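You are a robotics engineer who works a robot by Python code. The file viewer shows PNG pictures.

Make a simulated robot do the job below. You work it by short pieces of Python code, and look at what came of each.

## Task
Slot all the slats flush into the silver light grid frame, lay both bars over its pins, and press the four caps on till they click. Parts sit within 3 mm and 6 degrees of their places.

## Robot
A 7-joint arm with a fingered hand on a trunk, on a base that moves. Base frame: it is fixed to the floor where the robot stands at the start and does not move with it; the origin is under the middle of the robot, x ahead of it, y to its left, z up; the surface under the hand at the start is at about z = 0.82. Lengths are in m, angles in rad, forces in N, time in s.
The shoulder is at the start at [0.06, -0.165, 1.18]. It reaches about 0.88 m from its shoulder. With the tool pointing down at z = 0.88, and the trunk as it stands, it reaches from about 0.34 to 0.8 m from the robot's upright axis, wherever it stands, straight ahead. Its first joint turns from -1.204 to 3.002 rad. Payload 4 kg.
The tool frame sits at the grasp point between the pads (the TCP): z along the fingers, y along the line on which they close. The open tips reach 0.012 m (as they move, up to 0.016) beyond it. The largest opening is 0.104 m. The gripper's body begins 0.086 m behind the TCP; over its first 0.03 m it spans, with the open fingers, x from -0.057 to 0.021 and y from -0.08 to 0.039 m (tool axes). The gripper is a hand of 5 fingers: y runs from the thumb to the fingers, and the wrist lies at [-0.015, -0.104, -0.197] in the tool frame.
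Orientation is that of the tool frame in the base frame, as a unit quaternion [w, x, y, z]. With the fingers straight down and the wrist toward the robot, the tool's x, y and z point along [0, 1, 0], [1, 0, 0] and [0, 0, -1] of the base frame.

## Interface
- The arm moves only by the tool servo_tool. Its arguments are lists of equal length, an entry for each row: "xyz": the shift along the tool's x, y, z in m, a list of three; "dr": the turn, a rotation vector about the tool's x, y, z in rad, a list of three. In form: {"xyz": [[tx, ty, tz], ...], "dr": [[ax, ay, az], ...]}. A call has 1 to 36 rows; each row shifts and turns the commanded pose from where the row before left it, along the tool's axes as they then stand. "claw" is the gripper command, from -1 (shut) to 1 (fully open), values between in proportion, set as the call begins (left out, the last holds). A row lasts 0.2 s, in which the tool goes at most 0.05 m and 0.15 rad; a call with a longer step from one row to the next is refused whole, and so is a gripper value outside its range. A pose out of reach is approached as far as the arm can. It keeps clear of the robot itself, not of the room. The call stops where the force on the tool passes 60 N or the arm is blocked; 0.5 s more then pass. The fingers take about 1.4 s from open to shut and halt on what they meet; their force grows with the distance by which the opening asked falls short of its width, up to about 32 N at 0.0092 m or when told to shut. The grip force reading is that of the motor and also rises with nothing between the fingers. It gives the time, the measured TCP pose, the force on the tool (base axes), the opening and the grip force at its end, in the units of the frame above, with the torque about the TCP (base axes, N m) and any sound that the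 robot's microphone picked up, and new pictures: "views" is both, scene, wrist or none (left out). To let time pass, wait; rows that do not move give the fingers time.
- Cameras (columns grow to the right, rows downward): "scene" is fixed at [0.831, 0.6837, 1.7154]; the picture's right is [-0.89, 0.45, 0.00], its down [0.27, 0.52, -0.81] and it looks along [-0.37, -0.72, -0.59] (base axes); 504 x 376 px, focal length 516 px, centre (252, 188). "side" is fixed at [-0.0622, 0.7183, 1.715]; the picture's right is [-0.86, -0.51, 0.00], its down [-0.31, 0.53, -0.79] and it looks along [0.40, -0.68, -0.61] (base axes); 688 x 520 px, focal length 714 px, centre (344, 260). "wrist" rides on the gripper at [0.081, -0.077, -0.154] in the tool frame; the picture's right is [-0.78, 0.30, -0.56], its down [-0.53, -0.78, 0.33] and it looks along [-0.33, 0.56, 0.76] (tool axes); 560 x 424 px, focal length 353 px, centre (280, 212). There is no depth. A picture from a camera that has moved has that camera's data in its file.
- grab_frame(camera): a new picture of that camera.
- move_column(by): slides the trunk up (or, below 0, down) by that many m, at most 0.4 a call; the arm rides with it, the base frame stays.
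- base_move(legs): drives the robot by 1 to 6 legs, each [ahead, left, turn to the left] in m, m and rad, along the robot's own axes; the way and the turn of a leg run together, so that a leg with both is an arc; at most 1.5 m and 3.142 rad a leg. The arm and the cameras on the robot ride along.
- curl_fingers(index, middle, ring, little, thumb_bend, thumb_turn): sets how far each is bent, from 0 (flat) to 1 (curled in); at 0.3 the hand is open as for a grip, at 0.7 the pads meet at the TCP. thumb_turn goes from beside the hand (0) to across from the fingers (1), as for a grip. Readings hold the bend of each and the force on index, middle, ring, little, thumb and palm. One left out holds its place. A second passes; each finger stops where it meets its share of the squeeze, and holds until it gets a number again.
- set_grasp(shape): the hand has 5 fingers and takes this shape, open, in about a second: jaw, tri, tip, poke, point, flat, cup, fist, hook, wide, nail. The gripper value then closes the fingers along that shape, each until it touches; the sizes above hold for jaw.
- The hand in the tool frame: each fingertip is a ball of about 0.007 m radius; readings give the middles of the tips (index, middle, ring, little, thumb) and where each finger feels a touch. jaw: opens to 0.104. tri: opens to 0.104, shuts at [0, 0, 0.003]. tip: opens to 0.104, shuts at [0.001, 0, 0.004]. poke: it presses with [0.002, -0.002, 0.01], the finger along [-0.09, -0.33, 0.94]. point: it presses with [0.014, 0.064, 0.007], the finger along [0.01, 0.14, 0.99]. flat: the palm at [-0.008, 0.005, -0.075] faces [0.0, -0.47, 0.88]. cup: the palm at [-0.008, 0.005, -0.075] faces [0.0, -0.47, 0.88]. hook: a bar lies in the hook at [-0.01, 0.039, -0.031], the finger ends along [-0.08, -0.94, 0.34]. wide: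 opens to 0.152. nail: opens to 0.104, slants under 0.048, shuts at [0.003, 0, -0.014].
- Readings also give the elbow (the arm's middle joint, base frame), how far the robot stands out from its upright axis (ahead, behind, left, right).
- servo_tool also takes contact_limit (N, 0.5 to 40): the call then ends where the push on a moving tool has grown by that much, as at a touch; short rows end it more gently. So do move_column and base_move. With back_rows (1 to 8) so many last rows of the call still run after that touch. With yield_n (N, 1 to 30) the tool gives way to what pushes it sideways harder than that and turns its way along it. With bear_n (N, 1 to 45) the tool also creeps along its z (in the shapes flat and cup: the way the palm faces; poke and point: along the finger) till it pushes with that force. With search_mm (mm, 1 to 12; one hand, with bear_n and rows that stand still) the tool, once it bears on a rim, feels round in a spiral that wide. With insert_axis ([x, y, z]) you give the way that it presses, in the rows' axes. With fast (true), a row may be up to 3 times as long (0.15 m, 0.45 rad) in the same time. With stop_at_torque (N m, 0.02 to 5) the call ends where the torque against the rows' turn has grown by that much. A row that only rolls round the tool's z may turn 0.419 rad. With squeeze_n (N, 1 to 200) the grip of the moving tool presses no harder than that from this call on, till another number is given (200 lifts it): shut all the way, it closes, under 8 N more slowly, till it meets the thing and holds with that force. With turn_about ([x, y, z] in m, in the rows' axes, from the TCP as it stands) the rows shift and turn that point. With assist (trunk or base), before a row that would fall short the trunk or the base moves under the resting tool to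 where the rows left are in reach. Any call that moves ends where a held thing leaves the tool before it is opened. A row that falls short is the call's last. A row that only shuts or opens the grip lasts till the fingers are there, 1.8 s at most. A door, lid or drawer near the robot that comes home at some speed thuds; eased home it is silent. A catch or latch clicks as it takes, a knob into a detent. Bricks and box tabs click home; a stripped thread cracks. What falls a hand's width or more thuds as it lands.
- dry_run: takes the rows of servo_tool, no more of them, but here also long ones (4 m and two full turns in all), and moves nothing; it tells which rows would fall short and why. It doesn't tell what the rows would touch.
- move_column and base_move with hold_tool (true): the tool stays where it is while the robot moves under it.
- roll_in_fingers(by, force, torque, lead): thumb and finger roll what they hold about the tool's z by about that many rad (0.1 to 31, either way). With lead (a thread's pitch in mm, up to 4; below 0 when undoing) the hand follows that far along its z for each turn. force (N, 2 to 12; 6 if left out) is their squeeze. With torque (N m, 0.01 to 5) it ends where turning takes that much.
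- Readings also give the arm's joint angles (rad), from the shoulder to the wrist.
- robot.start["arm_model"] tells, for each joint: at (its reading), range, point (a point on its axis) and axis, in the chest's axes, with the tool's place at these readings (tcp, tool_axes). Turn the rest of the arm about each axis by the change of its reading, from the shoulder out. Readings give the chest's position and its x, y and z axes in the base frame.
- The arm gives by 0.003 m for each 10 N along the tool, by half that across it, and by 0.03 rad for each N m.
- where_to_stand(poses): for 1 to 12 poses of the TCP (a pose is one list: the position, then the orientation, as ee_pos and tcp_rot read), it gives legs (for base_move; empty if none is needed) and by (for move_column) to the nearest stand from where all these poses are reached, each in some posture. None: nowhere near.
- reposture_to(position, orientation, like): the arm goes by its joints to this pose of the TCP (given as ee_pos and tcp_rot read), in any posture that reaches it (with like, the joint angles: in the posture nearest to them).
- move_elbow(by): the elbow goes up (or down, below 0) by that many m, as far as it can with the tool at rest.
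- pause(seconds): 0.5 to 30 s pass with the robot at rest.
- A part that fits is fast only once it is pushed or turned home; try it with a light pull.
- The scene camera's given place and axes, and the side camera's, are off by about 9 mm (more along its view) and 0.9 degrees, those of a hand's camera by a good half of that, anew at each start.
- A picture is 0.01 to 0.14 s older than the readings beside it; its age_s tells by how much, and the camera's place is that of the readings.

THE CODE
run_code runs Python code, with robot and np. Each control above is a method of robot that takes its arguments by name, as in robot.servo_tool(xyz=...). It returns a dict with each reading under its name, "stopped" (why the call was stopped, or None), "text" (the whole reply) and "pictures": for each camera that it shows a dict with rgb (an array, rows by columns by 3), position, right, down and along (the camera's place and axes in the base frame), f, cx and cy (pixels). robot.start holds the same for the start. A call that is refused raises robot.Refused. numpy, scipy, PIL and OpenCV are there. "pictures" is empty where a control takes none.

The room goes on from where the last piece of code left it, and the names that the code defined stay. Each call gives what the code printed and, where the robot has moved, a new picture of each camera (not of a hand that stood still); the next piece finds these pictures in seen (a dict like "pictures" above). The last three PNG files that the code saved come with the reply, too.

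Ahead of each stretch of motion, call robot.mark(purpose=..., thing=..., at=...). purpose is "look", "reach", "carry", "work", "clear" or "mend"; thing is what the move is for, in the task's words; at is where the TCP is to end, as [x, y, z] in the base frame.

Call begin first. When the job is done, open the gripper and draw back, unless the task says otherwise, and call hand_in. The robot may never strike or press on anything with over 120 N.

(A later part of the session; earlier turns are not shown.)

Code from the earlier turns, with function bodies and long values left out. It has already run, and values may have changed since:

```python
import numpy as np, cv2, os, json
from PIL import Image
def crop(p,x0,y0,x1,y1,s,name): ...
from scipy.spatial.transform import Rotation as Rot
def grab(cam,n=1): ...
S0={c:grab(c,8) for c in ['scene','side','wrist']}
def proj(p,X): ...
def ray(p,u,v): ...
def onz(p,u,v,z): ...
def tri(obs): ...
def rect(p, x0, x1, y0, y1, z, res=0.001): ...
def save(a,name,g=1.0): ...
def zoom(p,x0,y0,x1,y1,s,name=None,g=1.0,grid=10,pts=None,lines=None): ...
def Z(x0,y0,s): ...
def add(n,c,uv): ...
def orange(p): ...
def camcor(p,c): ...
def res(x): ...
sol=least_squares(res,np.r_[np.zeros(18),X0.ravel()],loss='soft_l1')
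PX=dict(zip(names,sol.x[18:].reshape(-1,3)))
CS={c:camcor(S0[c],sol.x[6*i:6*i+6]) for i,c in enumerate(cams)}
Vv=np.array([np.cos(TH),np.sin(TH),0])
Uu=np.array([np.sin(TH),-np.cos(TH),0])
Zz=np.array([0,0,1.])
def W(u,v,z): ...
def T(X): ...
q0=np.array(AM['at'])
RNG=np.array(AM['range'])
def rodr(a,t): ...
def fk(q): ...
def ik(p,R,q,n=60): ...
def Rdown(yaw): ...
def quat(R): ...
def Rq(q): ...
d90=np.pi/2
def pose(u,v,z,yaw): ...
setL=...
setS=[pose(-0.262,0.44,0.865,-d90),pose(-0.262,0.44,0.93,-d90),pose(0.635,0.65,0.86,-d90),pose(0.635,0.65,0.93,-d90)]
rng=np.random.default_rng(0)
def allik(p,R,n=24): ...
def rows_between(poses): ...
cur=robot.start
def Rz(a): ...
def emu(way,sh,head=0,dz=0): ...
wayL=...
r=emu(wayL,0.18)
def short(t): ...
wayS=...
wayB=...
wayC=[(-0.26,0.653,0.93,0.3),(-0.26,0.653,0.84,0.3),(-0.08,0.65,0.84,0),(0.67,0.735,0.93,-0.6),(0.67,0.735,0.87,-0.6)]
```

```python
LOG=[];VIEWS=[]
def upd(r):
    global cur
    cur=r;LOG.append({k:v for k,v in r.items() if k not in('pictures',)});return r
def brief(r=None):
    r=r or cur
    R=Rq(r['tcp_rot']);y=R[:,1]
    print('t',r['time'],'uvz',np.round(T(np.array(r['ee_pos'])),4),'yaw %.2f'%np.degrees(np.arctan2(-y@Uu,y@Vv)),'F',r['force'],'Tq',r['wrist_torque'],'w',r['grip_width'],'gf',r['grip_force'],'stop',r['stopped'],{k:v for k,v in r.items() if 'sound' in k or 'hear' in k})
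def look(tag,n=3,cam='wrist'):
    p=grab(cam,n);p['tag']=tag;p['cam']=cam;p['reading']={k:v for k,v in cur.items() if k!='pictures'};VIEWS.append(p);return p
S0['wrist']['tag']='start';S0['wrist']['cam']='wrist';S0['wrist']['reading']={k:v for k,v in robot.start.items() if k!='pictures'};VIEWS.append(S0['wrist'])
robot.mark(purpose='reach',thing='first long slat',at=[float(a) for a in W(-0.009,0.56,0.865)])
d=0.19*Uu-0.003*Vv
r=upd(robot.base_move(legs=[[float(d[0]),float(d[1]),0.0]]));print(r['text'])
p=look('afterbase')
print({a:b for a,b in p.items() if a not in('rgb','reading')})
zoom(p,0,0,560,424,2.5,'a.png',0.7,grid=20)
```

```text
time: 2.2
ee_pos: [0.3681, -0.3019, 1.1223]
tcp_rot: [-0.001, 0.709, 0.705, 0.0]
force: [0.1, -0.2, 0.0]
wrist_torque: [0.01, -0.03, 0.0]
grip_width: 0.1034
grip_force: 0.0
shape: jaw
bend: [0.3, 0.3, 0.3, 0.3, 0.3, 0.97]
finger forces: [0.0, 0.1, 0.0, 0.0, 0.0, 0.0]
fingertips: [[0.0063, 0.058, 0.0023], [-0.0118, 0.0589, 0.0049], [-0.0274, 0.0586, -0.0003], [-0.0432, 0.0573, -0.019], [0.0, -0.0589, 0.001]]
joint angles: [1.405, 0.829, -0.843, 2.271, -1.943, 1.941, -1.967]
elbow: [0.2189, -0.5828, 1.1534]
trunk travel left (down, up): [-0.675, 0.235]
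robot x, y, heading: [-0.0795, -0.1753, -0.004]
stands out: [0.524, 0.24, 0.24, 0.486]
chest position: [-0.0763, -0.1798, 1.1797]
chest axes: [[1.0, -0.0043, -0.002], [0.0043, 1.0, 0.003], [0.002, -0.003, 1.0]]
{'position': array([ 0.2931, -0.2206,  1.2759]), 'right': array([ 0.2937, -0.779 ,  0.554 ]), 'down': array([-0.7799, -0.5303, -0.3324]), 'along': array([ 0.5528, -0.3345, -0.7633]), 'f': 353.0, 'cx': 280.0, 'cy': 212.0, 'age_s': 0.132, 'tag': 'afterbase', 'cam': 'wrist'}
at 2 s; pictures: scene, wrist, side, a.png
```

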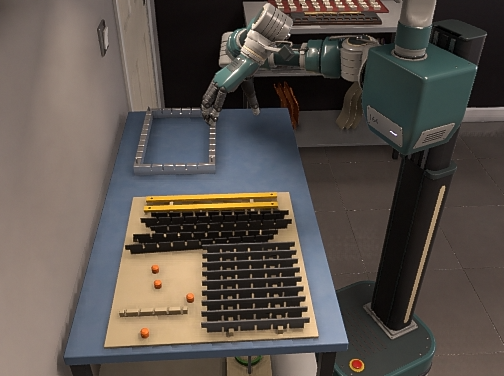

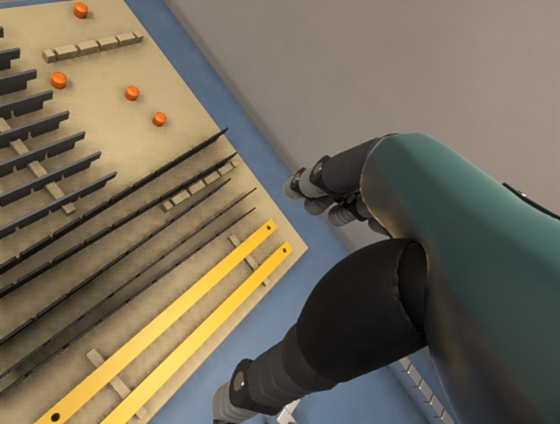

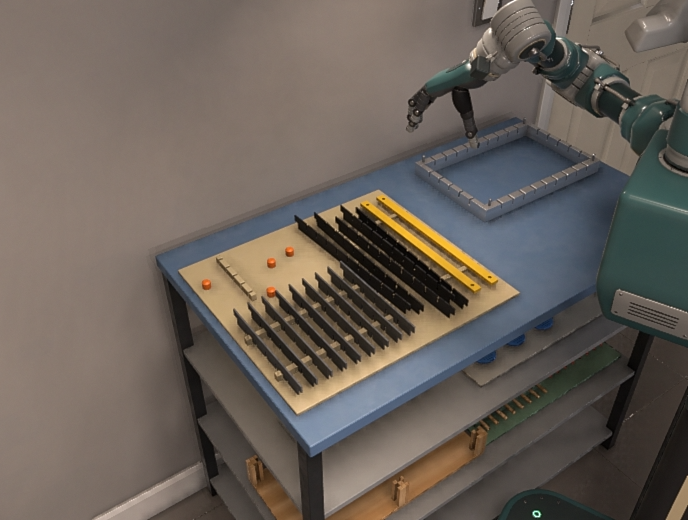

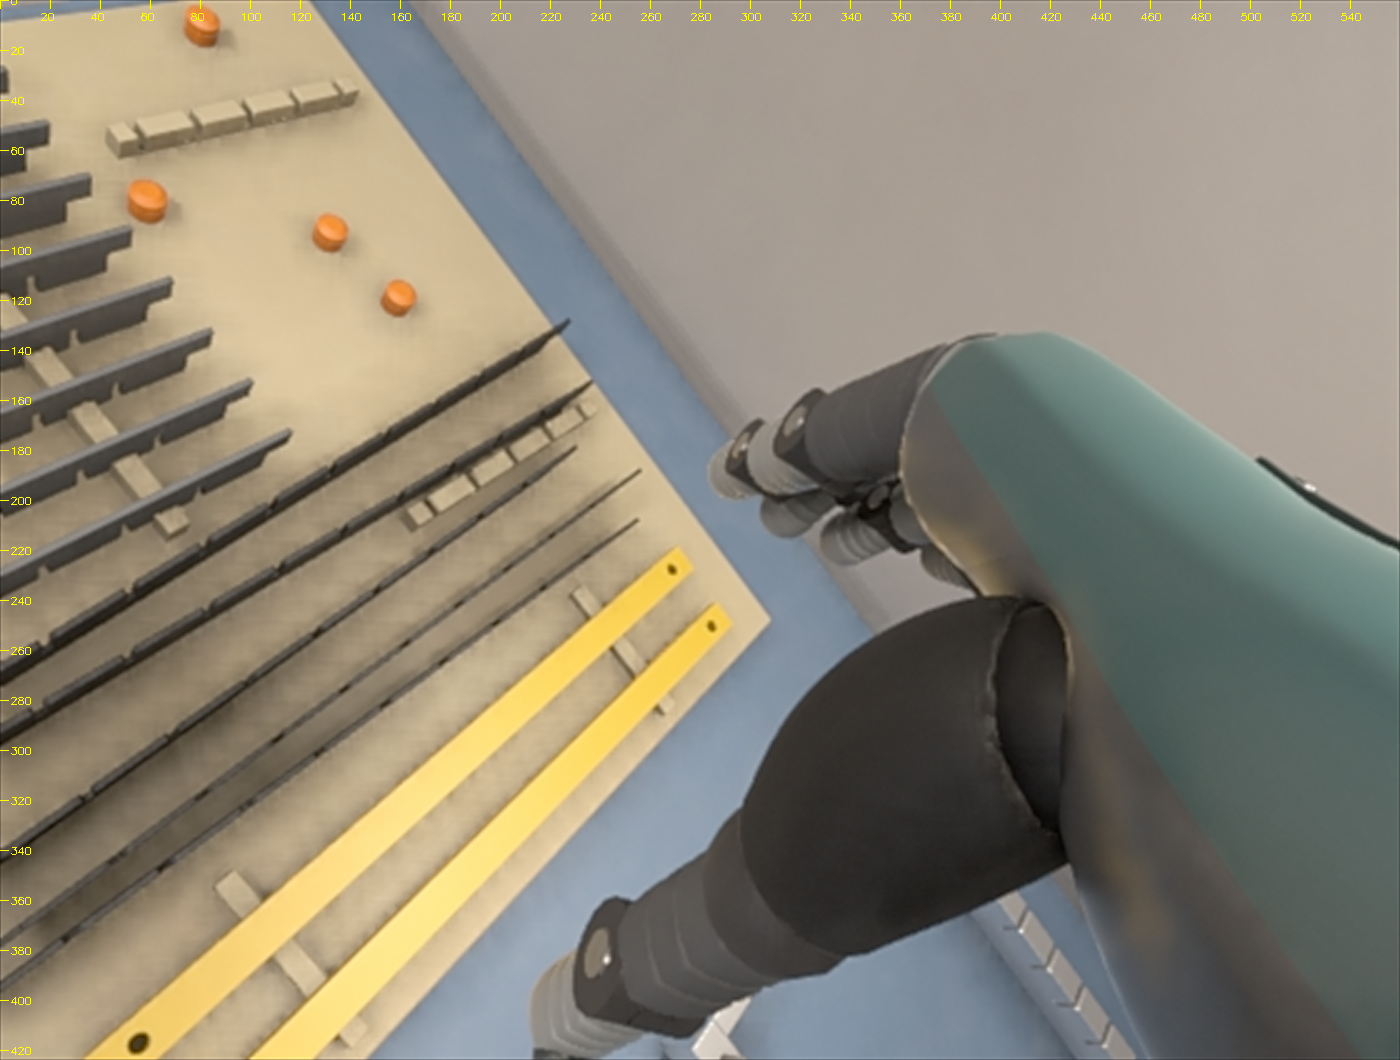

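```python
S1={c:grab(c,8) for c in ['scene','side']}
for p in [seen['wrist'],VIEWS[0],VIEWS[1],robot.start['pictures']['wrist']]:
    print({a:b for a,b in p.items() if a in('position','right','down','along')})
for p in VIEWS:
    R=Rq(p['reading']['tcp_rot']);print(np.round(R.T@(p['position']-p['reading']['ee_pos']),4),np.round(R.T@p['right'],4),np.round(R.T@p['down'],4),np.round(R.T@p['along'],4))
zoom(S1['side'],405,110,615,230,6.5,'a.png',0.8)
zoom(S1['scene'],125,95,230,185,12,'b.png',0.8)
```

```text
{'position': array([ 0.2931, -0.2206,  1.2759]), 'right': array([ 0.2937, -0.779 ,  0.554 ]), 'down': array([-0.7799, -0.5303, -0.3324]), 'along': array([ 0.5528, -0.3345, -0.7633])}
{'position': array([ 0.3706, -0.043 ,  1.2751]), 'right': array([ 0.2987, -0.7765,  0.5548]), 'down': array([-0.7763, -0.5358, -0.3321]), 'along': array([ 0.5552, -0.3315, -0.7629])}
{'position': array([ 0.2931, -0.2206,  1.2759]), 'right': array([ 0.2937, -0.779 ,  0.554 ]), 'down': array([-0.7799, -0.5303, -0.3324]), 'along': array([ 0.5528, -0.3345, -0.7633])}
{'position': array([ 0.3706, -0.043 ,  1.2751]), 'right': array([ 0.2987, -0.7765,  0.5548]), 'down': array([-0.7763, -0.5358, -0.3321]), 'along': array([ 0.5552, -0.3315, -0.7629])}
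[ 0.0788 -0.0773 -0.1517] [-0.7773  0.2995 -0.5533] [-0.5353 -0.7768  0.3318] [-0.3304  0.5541  0.7642]
[ 0.0811 -0.0757 -0.1534] [-0.7765  0.2973 -0.5555] [-0.5352 -0.7764  0.3327] [-0.3324  0.5558  0.762 ]
at 2 s; pictures: a.png, b.png
```

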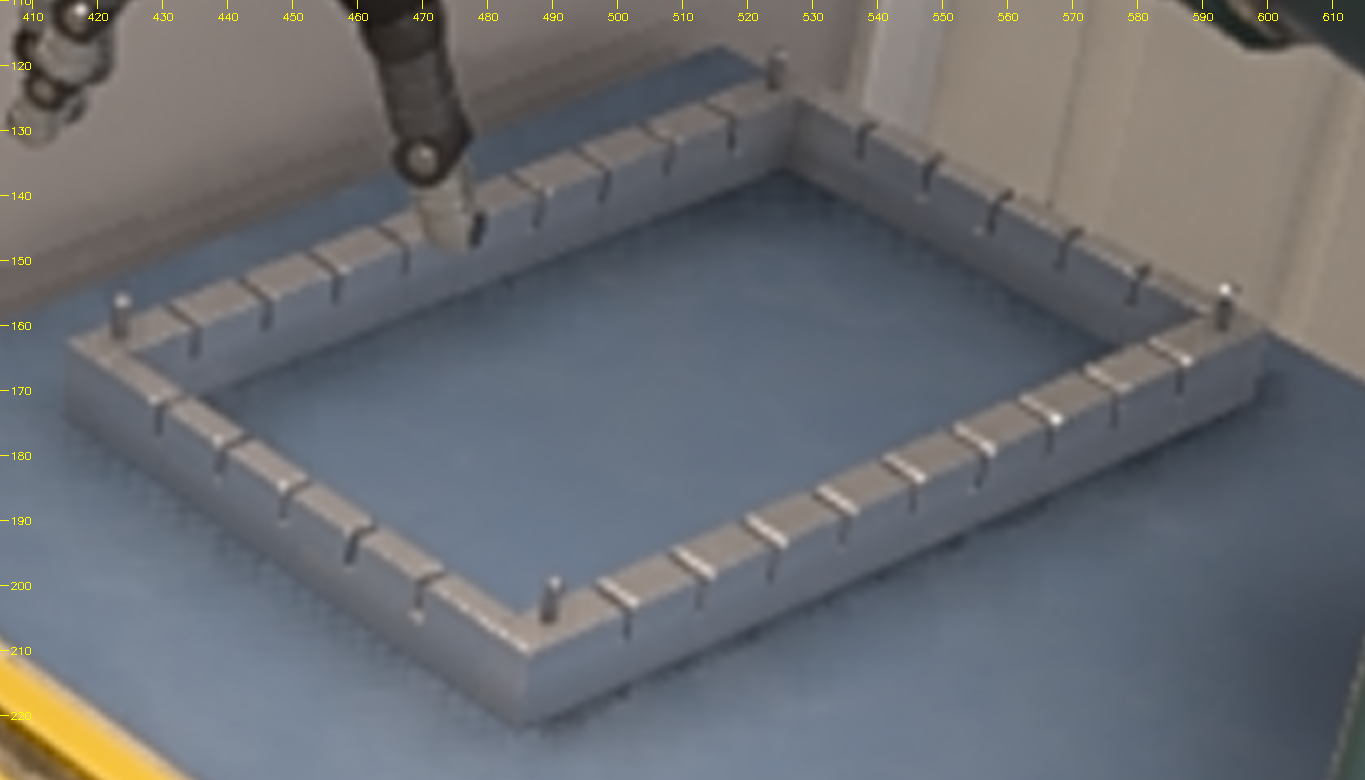

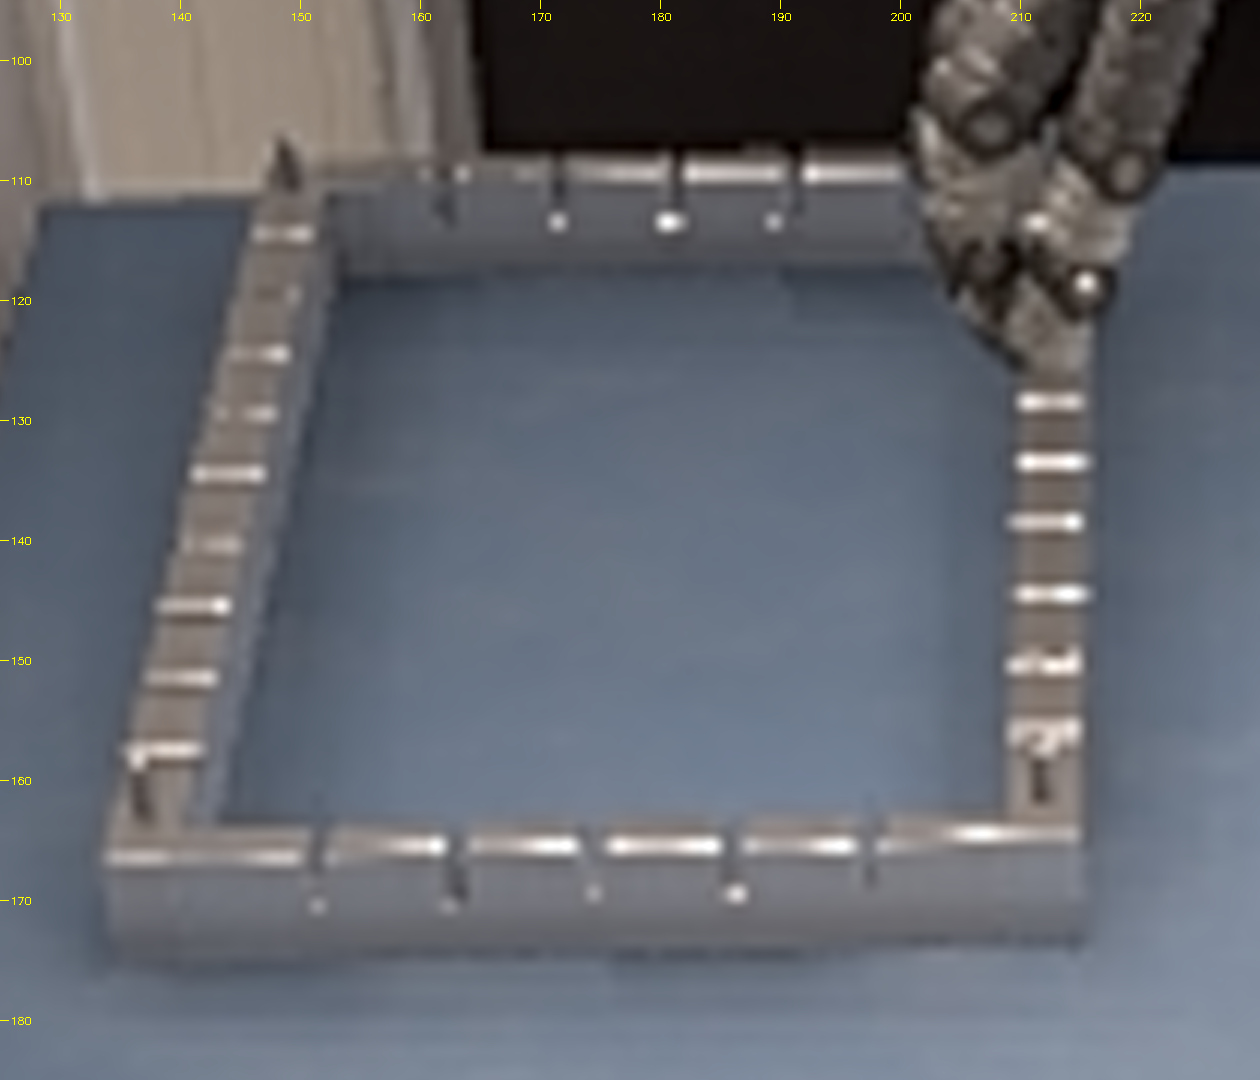

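```python
from scipy.spatial.transform import Slerp
def sm(t): return t*t*(3-2*t)
def path(way,vmax=0.04,wmax=0.12,nmin=2,round_=0.0):
    # way: list of (p,R); one smooth pass through them, corners rounded
    P=np.array([w[0] for w in way]);RR=Rot.from_matrix([w[1] for w in way])
    seg=np.array([max(np.linalg.norm(P[i+1]-P[i])/vmax,(RR[i].inv()*RR[i+1]).magnitude()/wmax,1e-3) for i in range(len(P)-1)])
    s=np.r_[0,np.cumsum(seg)];tot=s[-1]
    n=max(nmin,int(np.ceil(tot+2)) if tot>1.5 else int(np.ceil(tot*1.6)))
    vel=np.minimum(1,np.minimum(np.arange(n)+0.7,n-np.arange(n)-0.3)/2.2)
    ss=np.r_[0,np.cumsum(vel)];ss=np.clip(ss/ss[-1]*tot,0,tot)
    sl=Slerp(s,RR)
    out=[]
    for a in ss:
        h=min(round_,a,tot-a)
        aa=np.clip(a+np.linspace(-h,h,7),0,tot)
        p=np.array([np.interp(aa,s,P[:,k]).mean() for k in range(3)])
        out.append((p,sl(a).as_matrix()))
    return out
CMD=(W(*T(np.array([0.3696,-0.3020,1.1221]))),Rq(cur['tcp_rot']))
def move(way,start=None,vmax=0.04,wmax=0.12,nmin=2,round_=0.0,hold=0,**kw):
    global CMD
    ps=path([start or CMD]+way,vmax,wmax,nmin,round_)
    xyz,dr=rows_between(ps)
    xyz+=[[0.,0.,0.]]*hold;dr+=[[0.,0.,0.]]*hold
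    r=upd(robot.servo_tool(xyz=xyz,dr=dr,**kw));CMD=ps[-1];brief();return r
def claw(w): return float(w/0.052-1)
r=upd(robot.set_grasp(shape='tri'));print(r['text'])
way=[(W(0.02,0.53,1.0),Rdown(np.radians(-55)))]
r=move(way,claw=claw(0.03));print(r['text'])
p=look('way1');print(p['position'])
zoom(p,0,0,560,424,2.5,'a.png',0.7,grid=20)
```

```text
time: 3.1
ee_pos: [0.3683, -0.3017, 1.1224]
tcp_rot: [-0.001, 0.709, 0.705, 0.0]
force: [-0.1, 1.3, 0.5]
wrist_torque: [-0.01, 0.0, -0.03]
grip_width: 0.102
grip_force: 0.0
shape: tri
bend: [0.31, 0.3, 0.93, 0.93, 0.3, 0.97]
finger forces: [0.0, 0.0, 0.1, 0.0, 0.1, 0.0]
fingertips: [[0.0092, 0.0586, 0.0026], [-0.0094, 0.0598, 0.0044], [-0.0246, -0.0062, -0.052], [-0.0371, -0.0082, -0.0577], [0.0, -0.0589, 0.001]]
joint angles: [1.405, 0.827, -0.843, 2.269, -1.943, 1.941, -1.967]
elbow: [0.2185, -0.5832, 1.1487]
trunk travel left (down, up): [-0.675, 0.235]
robot x, y, heading: [-0.0795, -0.1757, -0.004]
stands out: [0.524, 0.24, 0.24, 0.485]
chest position: [-0.0761, -0.1797, 1.1797]
chest axes: [[1.0, -0.004, -0.0022], [0.0041, 1.0, 0.0026], [0.0022, -0.0027, 1.0]]
t 7.1 uvz [0.0176 0.5277 0.9995] yaw -54.81 F [0.8, -0.3, 0.4] Tq [-0.02, 0.0, -0.02] w 0.0301 gf 0.1 stop None {}
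time: 7.1
ee_pos: [0.4765, -0.2274, 0.9995]
tcp_rot: [0.0, 0.995, 0.101, -0.001]
force: [0.8, -0.3, 0.4]
wrist_torque: [-0.02, 0.0, -0.02]
grip_width: 0.0301
grip_force: 0.1
shape: tri
bend: [0.58, 0.59, 0.95, 0.96, 0.58, 1.0]
finger forces: [0.0, 0.0, 0.1, 0.0, 0.1, 0.1]
fingertips: [[0.009, 0.0223, 0.0037], [-0.008, 0.022, 0.0041], [-0.0252, -0.0072, -0.0545], [-0.0361, -0.0081, -0.0618], [0.0001, -0.0224, 0.0026]]
joint angles: [1.859, 0.253, -1.902, 1.529, -1.632, 1.878, -0.599]
elbow: [0.2987, -0.4108, 1.2664]
joints allow a turn about the tool's z of: [4.014, -2.094]
trunk travel left (down, up): [-0.675, 0.235]
robot x, y, heading: [-0.0795, -0.1756, -0.004]
stands out: [0.587, 0.24, 0.24, 0.305]
chest position: [-0.0748, -0.1783, 1.179]
chest axes: [[1.0, -0.0041, -0.0031], [0.0041, 1.0, 0.0013], [0.0031, -0.0014, 1.0]]
[ 0.5414 -0.1377  1.1532]
at 7 s; pictures: scene, wrist, side, a.png
```

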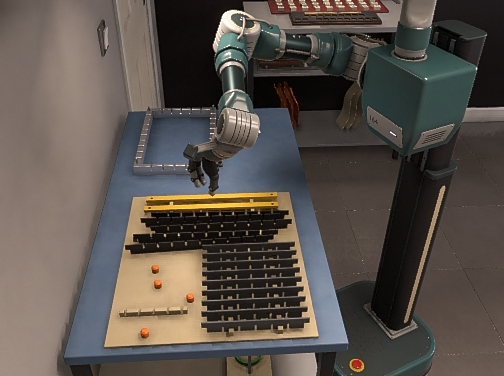

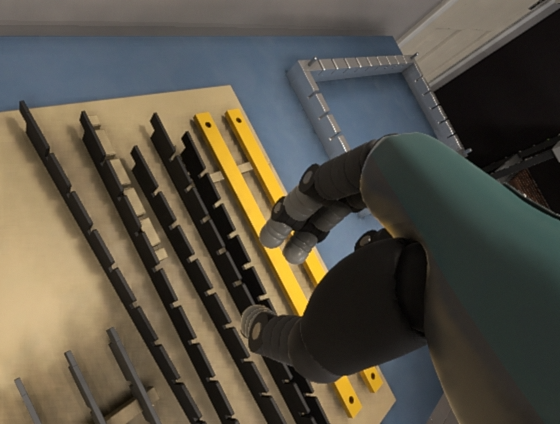

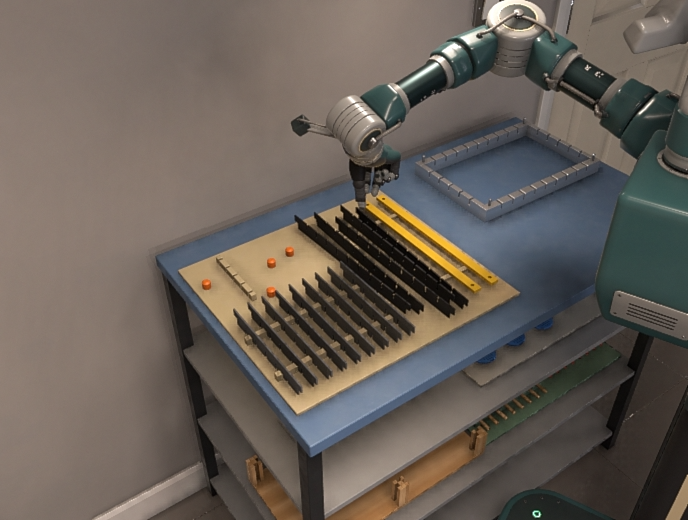

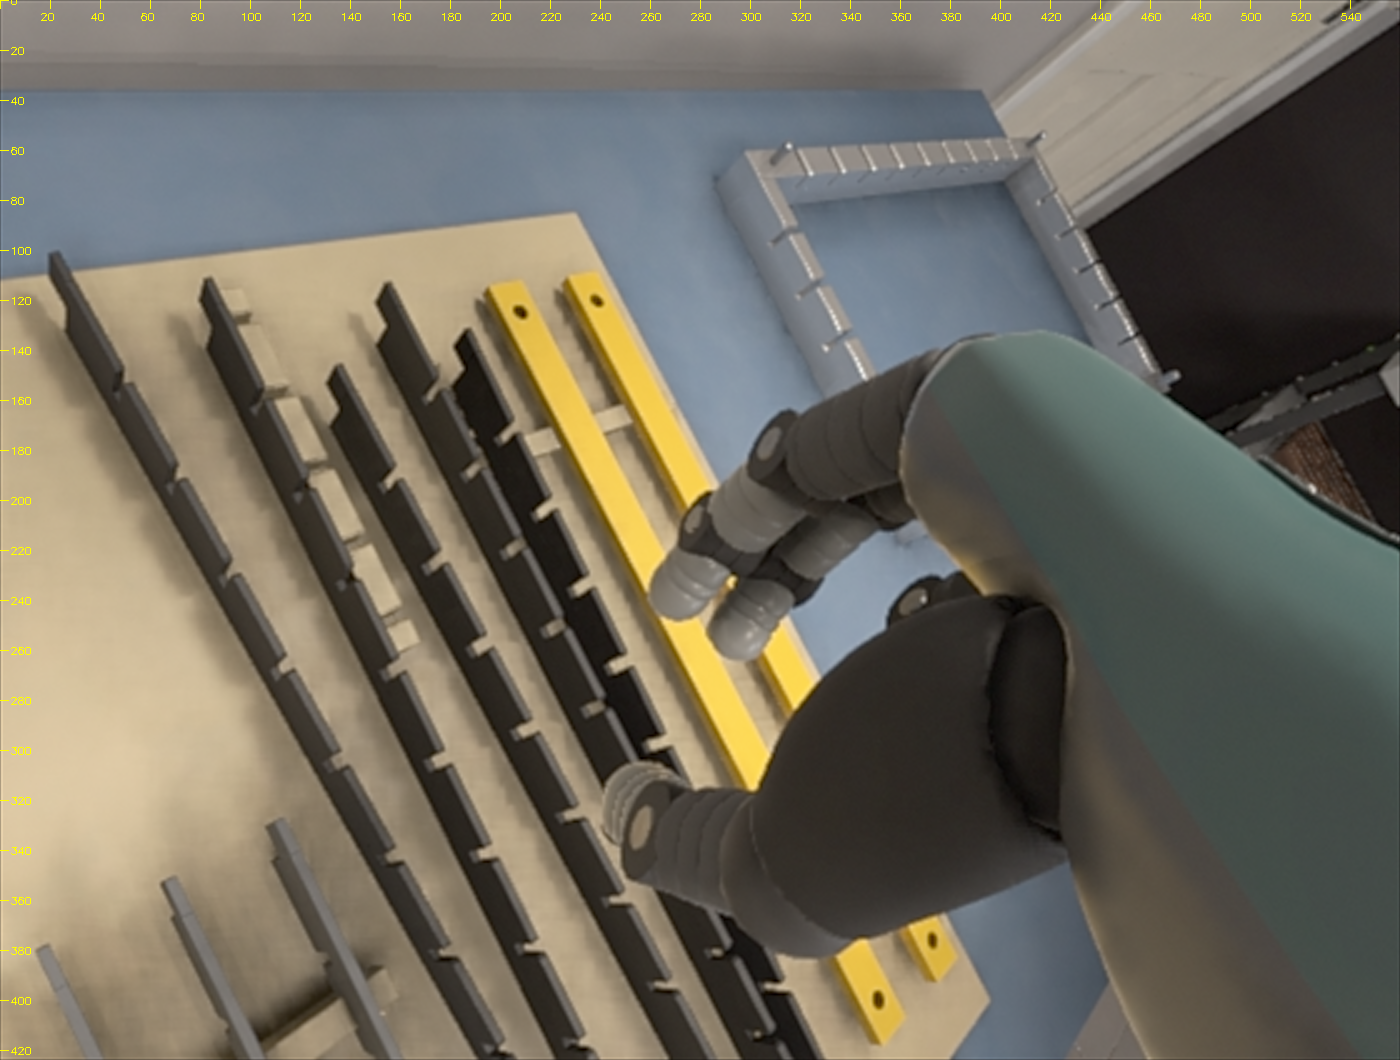

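```python
p=VIEWS[-1]
zoom(p,120,100,260,290,7,'a.png',0.5)
zoom(p,280,45,480,170,7,'b.png',0.9)
```

```text
at 7 s; pictures: a.png, b.png
```

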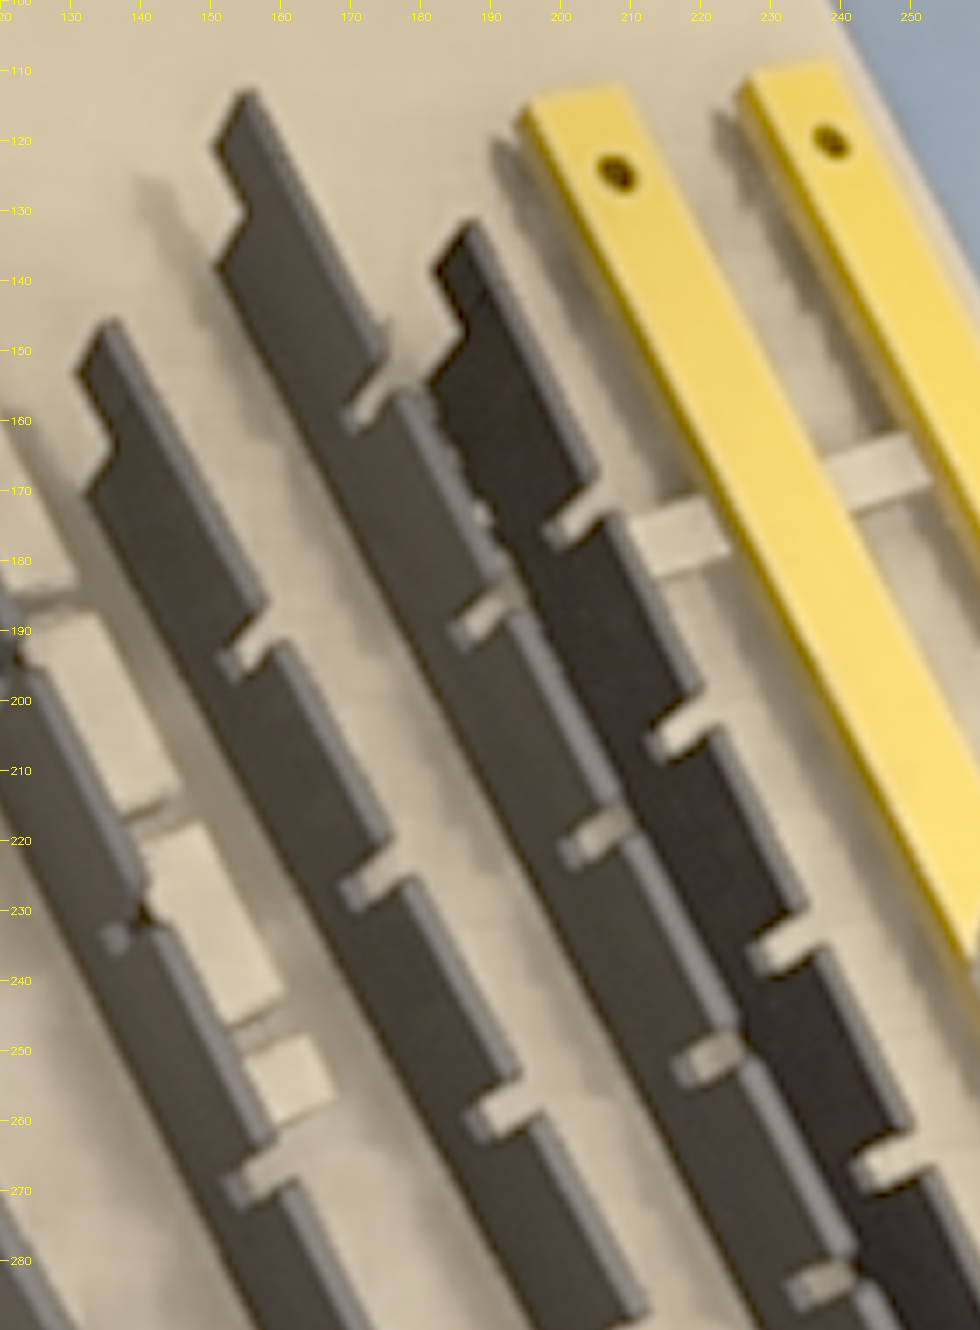

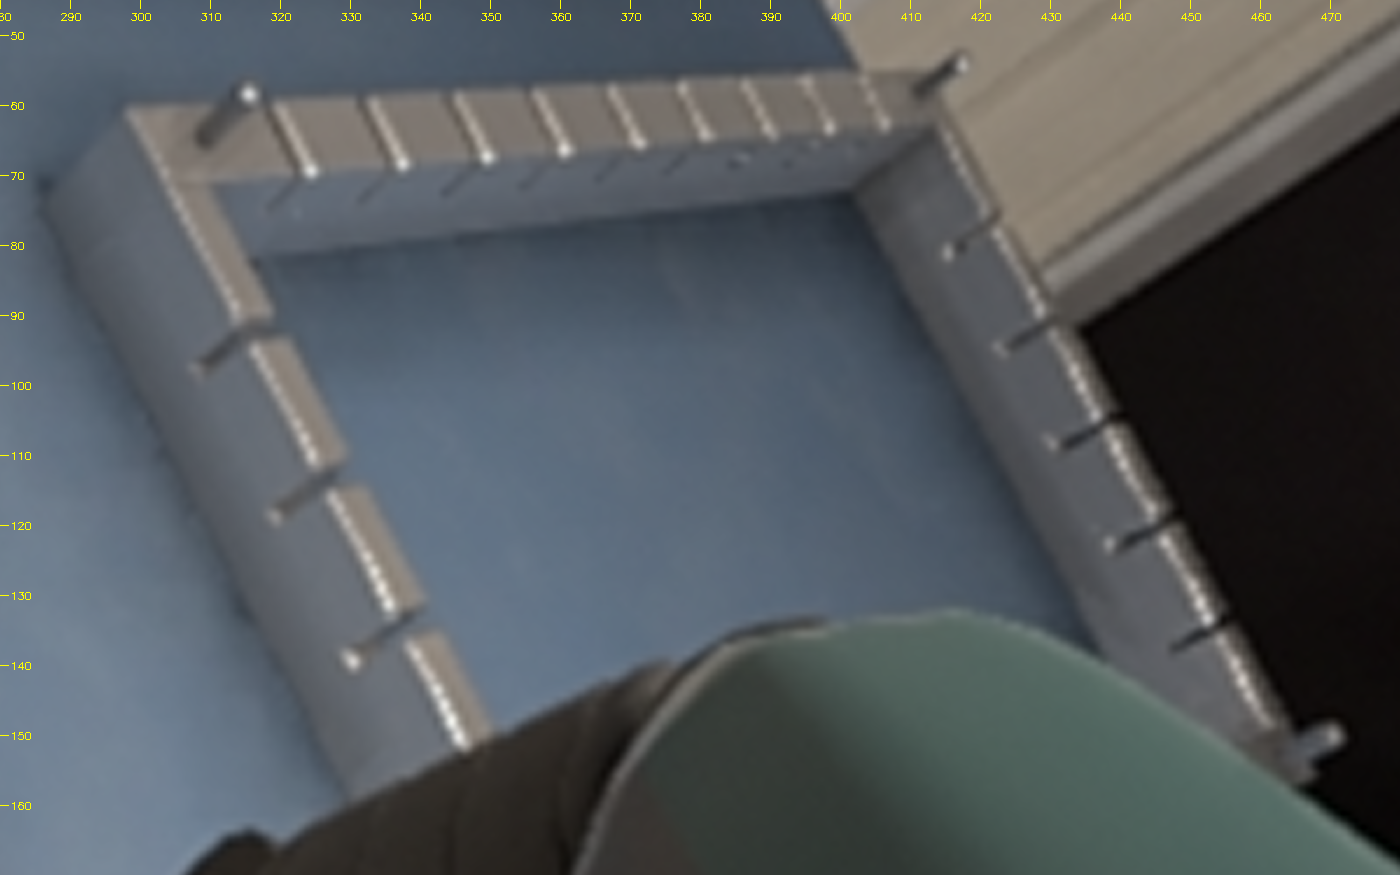

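```python
src = r'''
import numpy as np, cv2
from scipy.spatial.transform import Rotation as Rot
from scipy import ndimage as ndi
def rv(v):
    v=np.asarray(v,float);t=np.linalg.norm(v)
    if t<1e-12: return np.eye(3)
    a=v/t;K=np.array([[0,-a[2],a[1]],[a[2],0,-a[0]],[-a[1],a[0],0]]);return np.eye(3)+np.sin(t)*K+(1-np.cos(t))*K@K
def Rzz(a): c,s=np.cos(a),np.sin(a);return np.array([[c,-s,0],[s,c,0],[0,0,1.]])
# camera = (pos, Rc (cols right,down,along), f,cx,cy)
def pj(c,X):
    d=(X-c[0])@c[1];z=np.maximum(d[...,2],1e-3)
    return np.stack([c[3]+c[2]*d[...,0]/z,c[4]+c[2]*d[...,1]/z],-1)
def extrude(prof,y0,y1):
    # prof clockwise in (s,z) (top runs toward +s). edges: a,b,n1,n2,kind(0 y0 side,1 y1 side,2 across),index
    prof=np.asarray(prof,float);n=len(prof);nx=np.roll(prof,-1,0);d=nx-prof;d/=np.linalg.norm(d,axis=1)[:,None]
    N=np.c_[-d[:,1],np.zeros(n),d[:,0]];Np=np.roll(N,1,0);dp=np.roll(d,1,0)
    f=lambda q,y:np.c_[q[:,0],np.full(n,y),q[:,1]]
    ey=np.tile([0,1.,0],(n,1))
    a=np.r_[f(prof,y0),f(prof,y1),f(prof,y0)];b=np.r_[f(nx,y0),f(nx,y1),f(prof,y1)]
    conv=(dp[:,0]*d[:,1]-dp[:,1]*d[:,0])<0
    return dict(a=a,b=b,n1=np.r_[N,N,N],n2=np.r_[-ey,ey,Np],kind=np.repeat([0,1,2],n),ok=np.r_[np.ones(2*n,bool),conv])
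def notched(ks,pitch,w,c,cd,dep):
    o=[]
    for k in ks:
        s=k*pitch;o+=[(s-w/2-c,0),(s-w/2,-cd),(s-w/2,-dep),(s+w/2,-dep),(s+w/2,-cd),(s+w/2+c,0)]
    return o
def teeth(lo,hi,ks,pitch,w,y0,y1,z0,z1):
    e=[lo]+[x for k in ks for x in(k*pitch-w/2,k*pitch+w/2)]+[hi]
    return [(e[2*i],y0,z0,e[2*i+1],y1,z1) for i in range(len(e)//2)]
def geo(kind,P):
    t,h,ht,pi=P['t'],P['h'],P['ht'],P['pitch']
    if kind=='L':
        L,B=P['LL']/2,P['LB']/2;ks=range(-4,5)
        pr=[(-L,0)]+notched(ks,pi,P['wn'],P['cn'],P['cnd'],P['dn'])+[(L,0),(L,-ht),(B,-ht),(B,-h),(-B,-h),(-B,-ht),(-L,-ht)]
        g=extrude(pr,-t/2,t/2);g['box']=np.array(teeth(-L,L,ks,pi,P['wn']+0.001,-t/2,t/2,-ht,0)+[(-B,-t/2,-h,B,t/2,-P['dn'])])
    elif kind=='S':
        L,B=P['SL']/2,P['SB']/2;ks=range(-2,3)
        nb=[(-s,-h-z) for s,z in notched(ks,pi,P['ws'],P['cs'],P['csd'],P['ds'])]
        pr=[(-L,0),(L,0),(L,-ht),(B,-ht),(B,-h)]+nb+[(-B,-h),(-B,-ht),(-L,-ht)]
        g=extrude(pr,-t/2,t/2);g['box']=np.array(teeth(-B,B,ks,pi,P['ws']+0.001,-t/2,t/2,-h,-ht)+[(-L,-t/2,-ht,L,t/2,0)])
    elif kind=='B':
        L,w,hb=P['BL']/2,P['BW']/2,P['BH']
        g=extrude([(-L,0),(L,0),(L,-hb),(-L,-hb)],-w,w);g['box']=np.array([(-L,-w,-hb,L,w,0)])
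    elif kind=='T':
        L,w,hb=P['TA'],P['TB'],0.005
        g=extrude([(-L,0),(L,0),(L,-hb),(-L,-hb)],-w,w);g['box']=np.array([(-L,-w,-hb,L,w,-0.002)])
    elif kind=='F':
        A,B,wa,wb,H=P['FA'],P['FB'],P['Fwa'],P['Fwb'],P['FH'];parts=[];bx=[]
        for rot in range(4):
            R=Rzz(rot*np.pi/2)
            if rot%2==0: Lo,Li,y0,y1,ks=A,A-wa,B-wb,B,range(-4,5)
            else: Lo,Li,y0,y1,ks=B,B-wb,A-wa,A,range(-2,3)
            nt=notched(ks,pi,P['Fw'],P['Fc'],P['Fcd'],P['Fd'])
            go=extrude([(-Lo,0)]+nt+[(Lo,0),(Lo,-H),(-Lo,-H)],y0,y1);gi=extrude([(-Li,0)]+nt+[(Li,0),(Li,-H),(-Li,-H)],y0,y1)
            n=len(nt)+4
            q={k:np.r_[gi[k][:n],go[k][n:]] for k in go}
            q['ok'][2*n]=False;q['ok'][3*n-3:]=False;q['ok'][n-3]=False;q['ok'][n-1]=False;q['ok'][2*n-1]=False
            for k in('a','b','n1','n2'): q[k]=q[k]@R.T
            parts.append(q)
            for b in teeth(-Lo,Lo,ks,pi,P['Fw']+2*P['Fc'],y0,y1,-P['Fcd'],0)+teeth(-Lo,Lo,ks,pi,P['Fw'],y0,y1,-P['Fd'],-P['Fcd'])+[(-Lo,y0,-H,Lo,y1,-P['Fd'])]:
                c=np.array([R@b[:3],R@b[3:]]);bx.append(np.r_[c.min(0),c.max(0)])
        for su in(-1,1):
            for sv in(-1,1): bx.append(np.array([su*P['pu']-.0035,sv*P['pv']-.0035,0,su*P['pu']+.0035,sv*P['pv']+.0035,P['ph']]))
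        g={k:np.concatenate([q[k] for q in parts]) for k in parts[0]};g['box']=np.array(bx)
    return g
def opose(n,P):
    return np.array([P[n+'.u'],P[n+'.v'],P.get(n+'.z',0)+P.get(P.get('_zof',{}).get(n,'-'),0)]),Rzz(P[n+'.a'])@rv([0,P.get(n+'.p',0),0])@rv([P.get(n+'.r',0),0,0])
def hidden(cpos,X,occ,eps=0.0002):
    hid=np.zeros(len(X),bool)
    for (p,R),box in occ:
        o=R.T@(cpos-p);d=(X-cpos)@R;d=np.where(np.abs(d)<1e-9,1e-9,d)
        t0=(box[None,:,:3]+eps-o)/d[:,None,:];t1=(box[None,:,3:]-eps-o)/d[:,None,:]
        tn=np.minimum(t0,t1).max(2);tf=np.maximum(t0,t1).min(2)
        hid|=((tn<tf)&(tn<1)&(tf>0)).any(1)
    return hid
def samples(kind,g,pose,c,occ,mask,step=3.0,endpx=1.5,alledges=False):
    p,R=pose;a=g['a']@R.T+p;b=g['b']@R.T+p;n1=g['n1']@R.T;n2=g['n2']@R.T
    m=(a+b)/2;vd=c[0]-m;vd/=np.linalg.norm(vd,axis=1)[:,None]
    f1=(n1*vd).sum(1);f2=(n2*vd).sum(1)
    sil=(f1>0)!=(f2>0);vis=(f1>0)|(f2>0)
    top1=g['n1'][:,2]>0.99;top2=g['n2'][:,2]>0.99
    if alledges: use=g['ok']&vis
    elif kind in 'LS': use=g['ok']&sil
    elif kind=='B': use=g['ok']&(sil|top1|top2)&vis
    elif kind=='T': use=g['ok']&sil&(top1|top2)
    elif kind=='F': use=g['ok']&(top1|top2)&vis
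    E=[];Tt=[]
    za=((a-c[0])@c[1])[:,2];zb=((b-c[0])@c[1])[:,2]
    Ls=np.linalg.norm(pj(c,a)-pj(c,b),axis=1)
    for i in np.nonzero(use&(za>0.03)&(zb>0.03))[0]:
        L=Ls[i]
        if L<2*endpx+0.5: continue
        n=max(1,int((L-2*endpx)/step+0.5));w=(endpx+(np.arange(n)+0.5)/n*(L-2*endpx))/L
        tt=w*za[i]/(w*za[i]+(1-w)*zb[i]);E.append(np.full(n,i));Tt.append(tt)
    if not E: return None
    E=np.concatenate(E);Tt=np.concatenate(Tt);X=a[E]+(b[E]-a[E])*Tt[:,None]
    uv=pj(c,X);H,Wd=mask.shape
    ok=(uv[:,0]>3)&(uv[:,0]<Wd-3)&(uv[:,1]>3)&(uv[:,1]<H-3)
    ok[ok]=~mask[uv[ok,1].astype(int),uv[ok,0].astype(int)]
    E,Tt,X,uv=E[ok],Tt[ok],X[ok],uv[ok]
    if len(E)==0: return None
    ok=~hidden(c[0],X,occ);E,Tt,X,uv=E[ok],Tt[ok],X[ok],uv[ok]
    if len(E)==0: return None
    dl=(b[E]-a[E]);dl/=np.linalg.norm(dl,axis=1)[:,None]
    tg=pj(c,X+1e-4*dl)-uv;tg/=np.linalg.norm(tg,axis=1)[:,None];nr=np.c_[-tg[:,1],tg[:,0]]
    # outward: away from the face that owns the edge
    outw=n1[E]+n2[E]
    if kind in 'FTB':
        tp=(top1|top2)[E];outw[tp,:]-=np.outer(outw[tp]@R[:,2],R[:,2])
    sg=np.sign(((pj(c,X+1e-4*outw)-uv)*nr).sum(1));nr*=sg[:,None]
    return dict(E=E,T=Tt,uv=uv,n=nr,tg=tg,X=X,sil=sil[E],ek=g['kind'][E])
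def chan(img,kind):
    r,g,b=img[...,0],img[...,1],img[...,2]
    if kind in 'LS': return (r+g+b)/3
    if kind=='B': return -((r+g)/2-b)
    return -(r-b)*2
def measure(im,s,rad,thr,sig=0.6):
    st=0.25;o=np.arange(-rad-2,rad+2.01,st);pr=0
    for w in(-0.8,0,0.8):
        q=s['uv'][:,None,:]+o[None,:,None]*s['n'][:,None,:]+w*s['tg'][:,None,:]-0.5
        pr=pr+ndi.map_coordinates(im,[q[...,1],q[...,0]],order=3,prefilter=False,mode='nearest')/3
    gr=ndi.gaussian_filter1d(pr,sig/st,axis=1,order=1,mode='nearest')/st
    pk=np.zeros_like(gr,bool);pk[:,1:-1]=(gr[:,1:-1]>=gr[:,2:])&(gr[:,1:-1]>gr[:,:-2])
    sc=np.where(pk&(np.abs(o)<=rad)[None],gr*np.exp(-0.5*(o/(rad*0.9))**2)[None],-1)
    j=np.clip(sc.argmax(1),1,len(o)-2);i=np.arange(len(j));ok=(sc[i,j]>0)&(gr[i,j]>thr)
    y0,y1,y2=gr[i,j-1],gr[i,j],gr[i,j+1];d=o[j]+st*0.5*(y0-y2)/np.minimum(y0-2*y1+y2,-1e-9)
    return d,ok,y1
'''
open('vm.py','w').write(src)
import importlib,sys
sys.path.insert(0,'.')
import vm;importlib.reload(vm)
from vm import rv,pj,Rzz
MT=np.array([Uu,Vv,Zz])
def cam0(p): 
    Rc=MT@np.c_[p['right'],p['down'],p['along']];u_,_,vt=np.linalg.svd(Rc)
    return (MT@p['position'],u_@vt,p['f'],p['cx'],p['cy'])
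PP=dict(t=0.003,h=0.032,ht=0.016,pitch=0.0335,LL=0.359,LB=0.333,wn=0.0045,cn=0.001,cnd=0.002,dn=0.0165,SL=0.224,SB=0.2,ws=0.0045,cs=0.001,csd=0.002,ds=0.0165,
 BL=0.36,BW=0.018,BH=0.006,TA=0.249,TB=0.22,FA=0.18,FB=0.118,Fwa=0.012,Fwb=0.018,FH=0.035,Fw=0.004,Fc=0.0015,Fcd=0.002,Fd=0.016,pu=0.165,pv=0.109,ph=0.017,ztray=0.8316,zs=0.8638,zb=0.8505)
PP['_zof']={}
for k in [f'L{i}' for i in range(5)]+[f'S{i}' for i in range(9)]+['B0','B1']:
    a,b=T(PX[k+'n']),T(PX[k+'f']);m=(a+b)/2
    PP[k+'.u'],PP[k+'.v'],PP[k+'.a']=m[0],m[1],np.arctan2(b[1]-a[1],b[0]-a[0]);PP['_zof'][k]='zb' if k[0]=='B' else 'zs'
PP.update({'T.u':-0.035,'T.v':0.5155,'T.a':0.003});PP['_zof']['T']='ztray'
D1=Z(405,110,6.5)
fc=[T(onz(CS['side'],*D1(*q),0.8612)) for q in [(66,342),(528,655),(1268,331)]];print(np.round(fc,4))
m=(fc[0]+fc[2])/2;PP.update({'F.u':m[0],'F.v':m[1],'F.z':0.8612,'F.a':np.arctan2(*(fc[2]-fc[1])[1::-1])})
PP['FA']=np.linalg.norm(fc[2]-fc[1])/2;PP['FB']=np.linalg.norm(fc[0]-fc[1])/2
print({k:PP[k] for k in PP if k[0]=='F'})
for i,c in enumerate(['scene','side']):
    for j in range(3): PP[f'{c}.{j}']=(MT@sol.x[6*i:6*i+3])[j];PP[f'{c}.{3+j}']=(MT@sol.x[6*i+3:6*i+6])[j]
Rc0=cam0(VIEWS[0])[1]
for j in range(3): PP[f'mount.{j}']=(Rc0.T@MT@sol.x[12:15])[j];PP[f'mount.{3+j}']=(Rc0.T@MT@sol.x[15:18])[j]
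def camof(p,P):
    c=p.get('c0') or cam0(p);p['c0']=c
    if p['cam']!='wrist':
        x=np.array([P[f"{p['cam']}.{j}"] for j in range(6)]);return (c[0]+x[:3],rv(x[3:])@c[1])+c[2:]
    x=np.array([P[f'mount.{j}'] for j in range(6)]);e=np.array([P.get(f"{p['tag']}.{j}",0) for j in range(6)])
    return (c[0]+c[1]@x[:3]+e[:3],rv(e[3:])@c[1]@rv(x[3:]),c[2]*(1+P.get('fw',0)),c[3],c[4])
for c in('scene','side'):
    S1[c]['cam']=c;S1[c]['tag']=c+'1';S0[c]['cam']=c;S0[c]['tag']=c+'0'
OBJ=[f'L{i}' for i in range(5)]+[f'S{i}' for i in range(9)]+['B0','B1','F','T']
def overlay(p,P,objs,box=None,s=2.5,name='a.png',g=0.7,cam=None,poses=None):
    c=cam or camof(p,P);G={k:vm.geo(k,P) for k in set(o[0] for o in objs)}
    ps={o:(poses[o] if poses and o in poses else vm.opose(o,P)) for o in objs}
    occ=[(ps[o],G[o[0]]['box']) for o in objs];H,Wd=p['rgb'].shape[:2]
    mask=p.get('mask',np.zeros((H,Wd),bool));box=box or (0,0,Wd,H)
    a=zoom(p,*box,s,None,g,grid=20)
    for o in objs:
        sm_=vm.samples(o[0],G[o[0]],ps[o],c,occ,mask,step=4/s,endpx=0.2,alledges=True)
        if sm_ is None: continue
        q=((sm_['uv']-box[:2])*s).astype(int);ok=(q[:,0]>=0)&(q[:,1]>=0)&(q[:,0]<a.shape[1])&(q[:,1]<a.shape[0])
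        a[q[ok,1],q[ok,0]]=(0,255,0) if o[0] in 'LS' else (255,0,0)
    if name: Image.fromarray(a).save(name)
    return a
overlay(VIEWS[2],PP,OBJ,name='a.png');overlay(S1['side'],PP,OBJ,box=(280,110,620,330),s=4,name='b.png');None
```

```text
[[0.3245 0.7438 0.8612]
 [0.3206 0.5039 0.8612]
 [0.68   0.4994 0.8612]]
{'FA': np.float64(0.179698382663321), 'FB': np.float64(0.11993951220958571), 'Fwa': 0.012, 'Fwb': 0.018, 'FH': 0.035, 'Fw': 0.004, 'Fc': 0.0015, 'Fcd': 0.002, 'Fd': 0.016, 'F.u': np.float64(0.5022514883417591), 'F.v': np.float64(0.6215559161381131), 'F.z': 0.8612, 'F.a': np.float64(-0.012648530616657902)}
at 7 s; pictures: a.png, b.png
```

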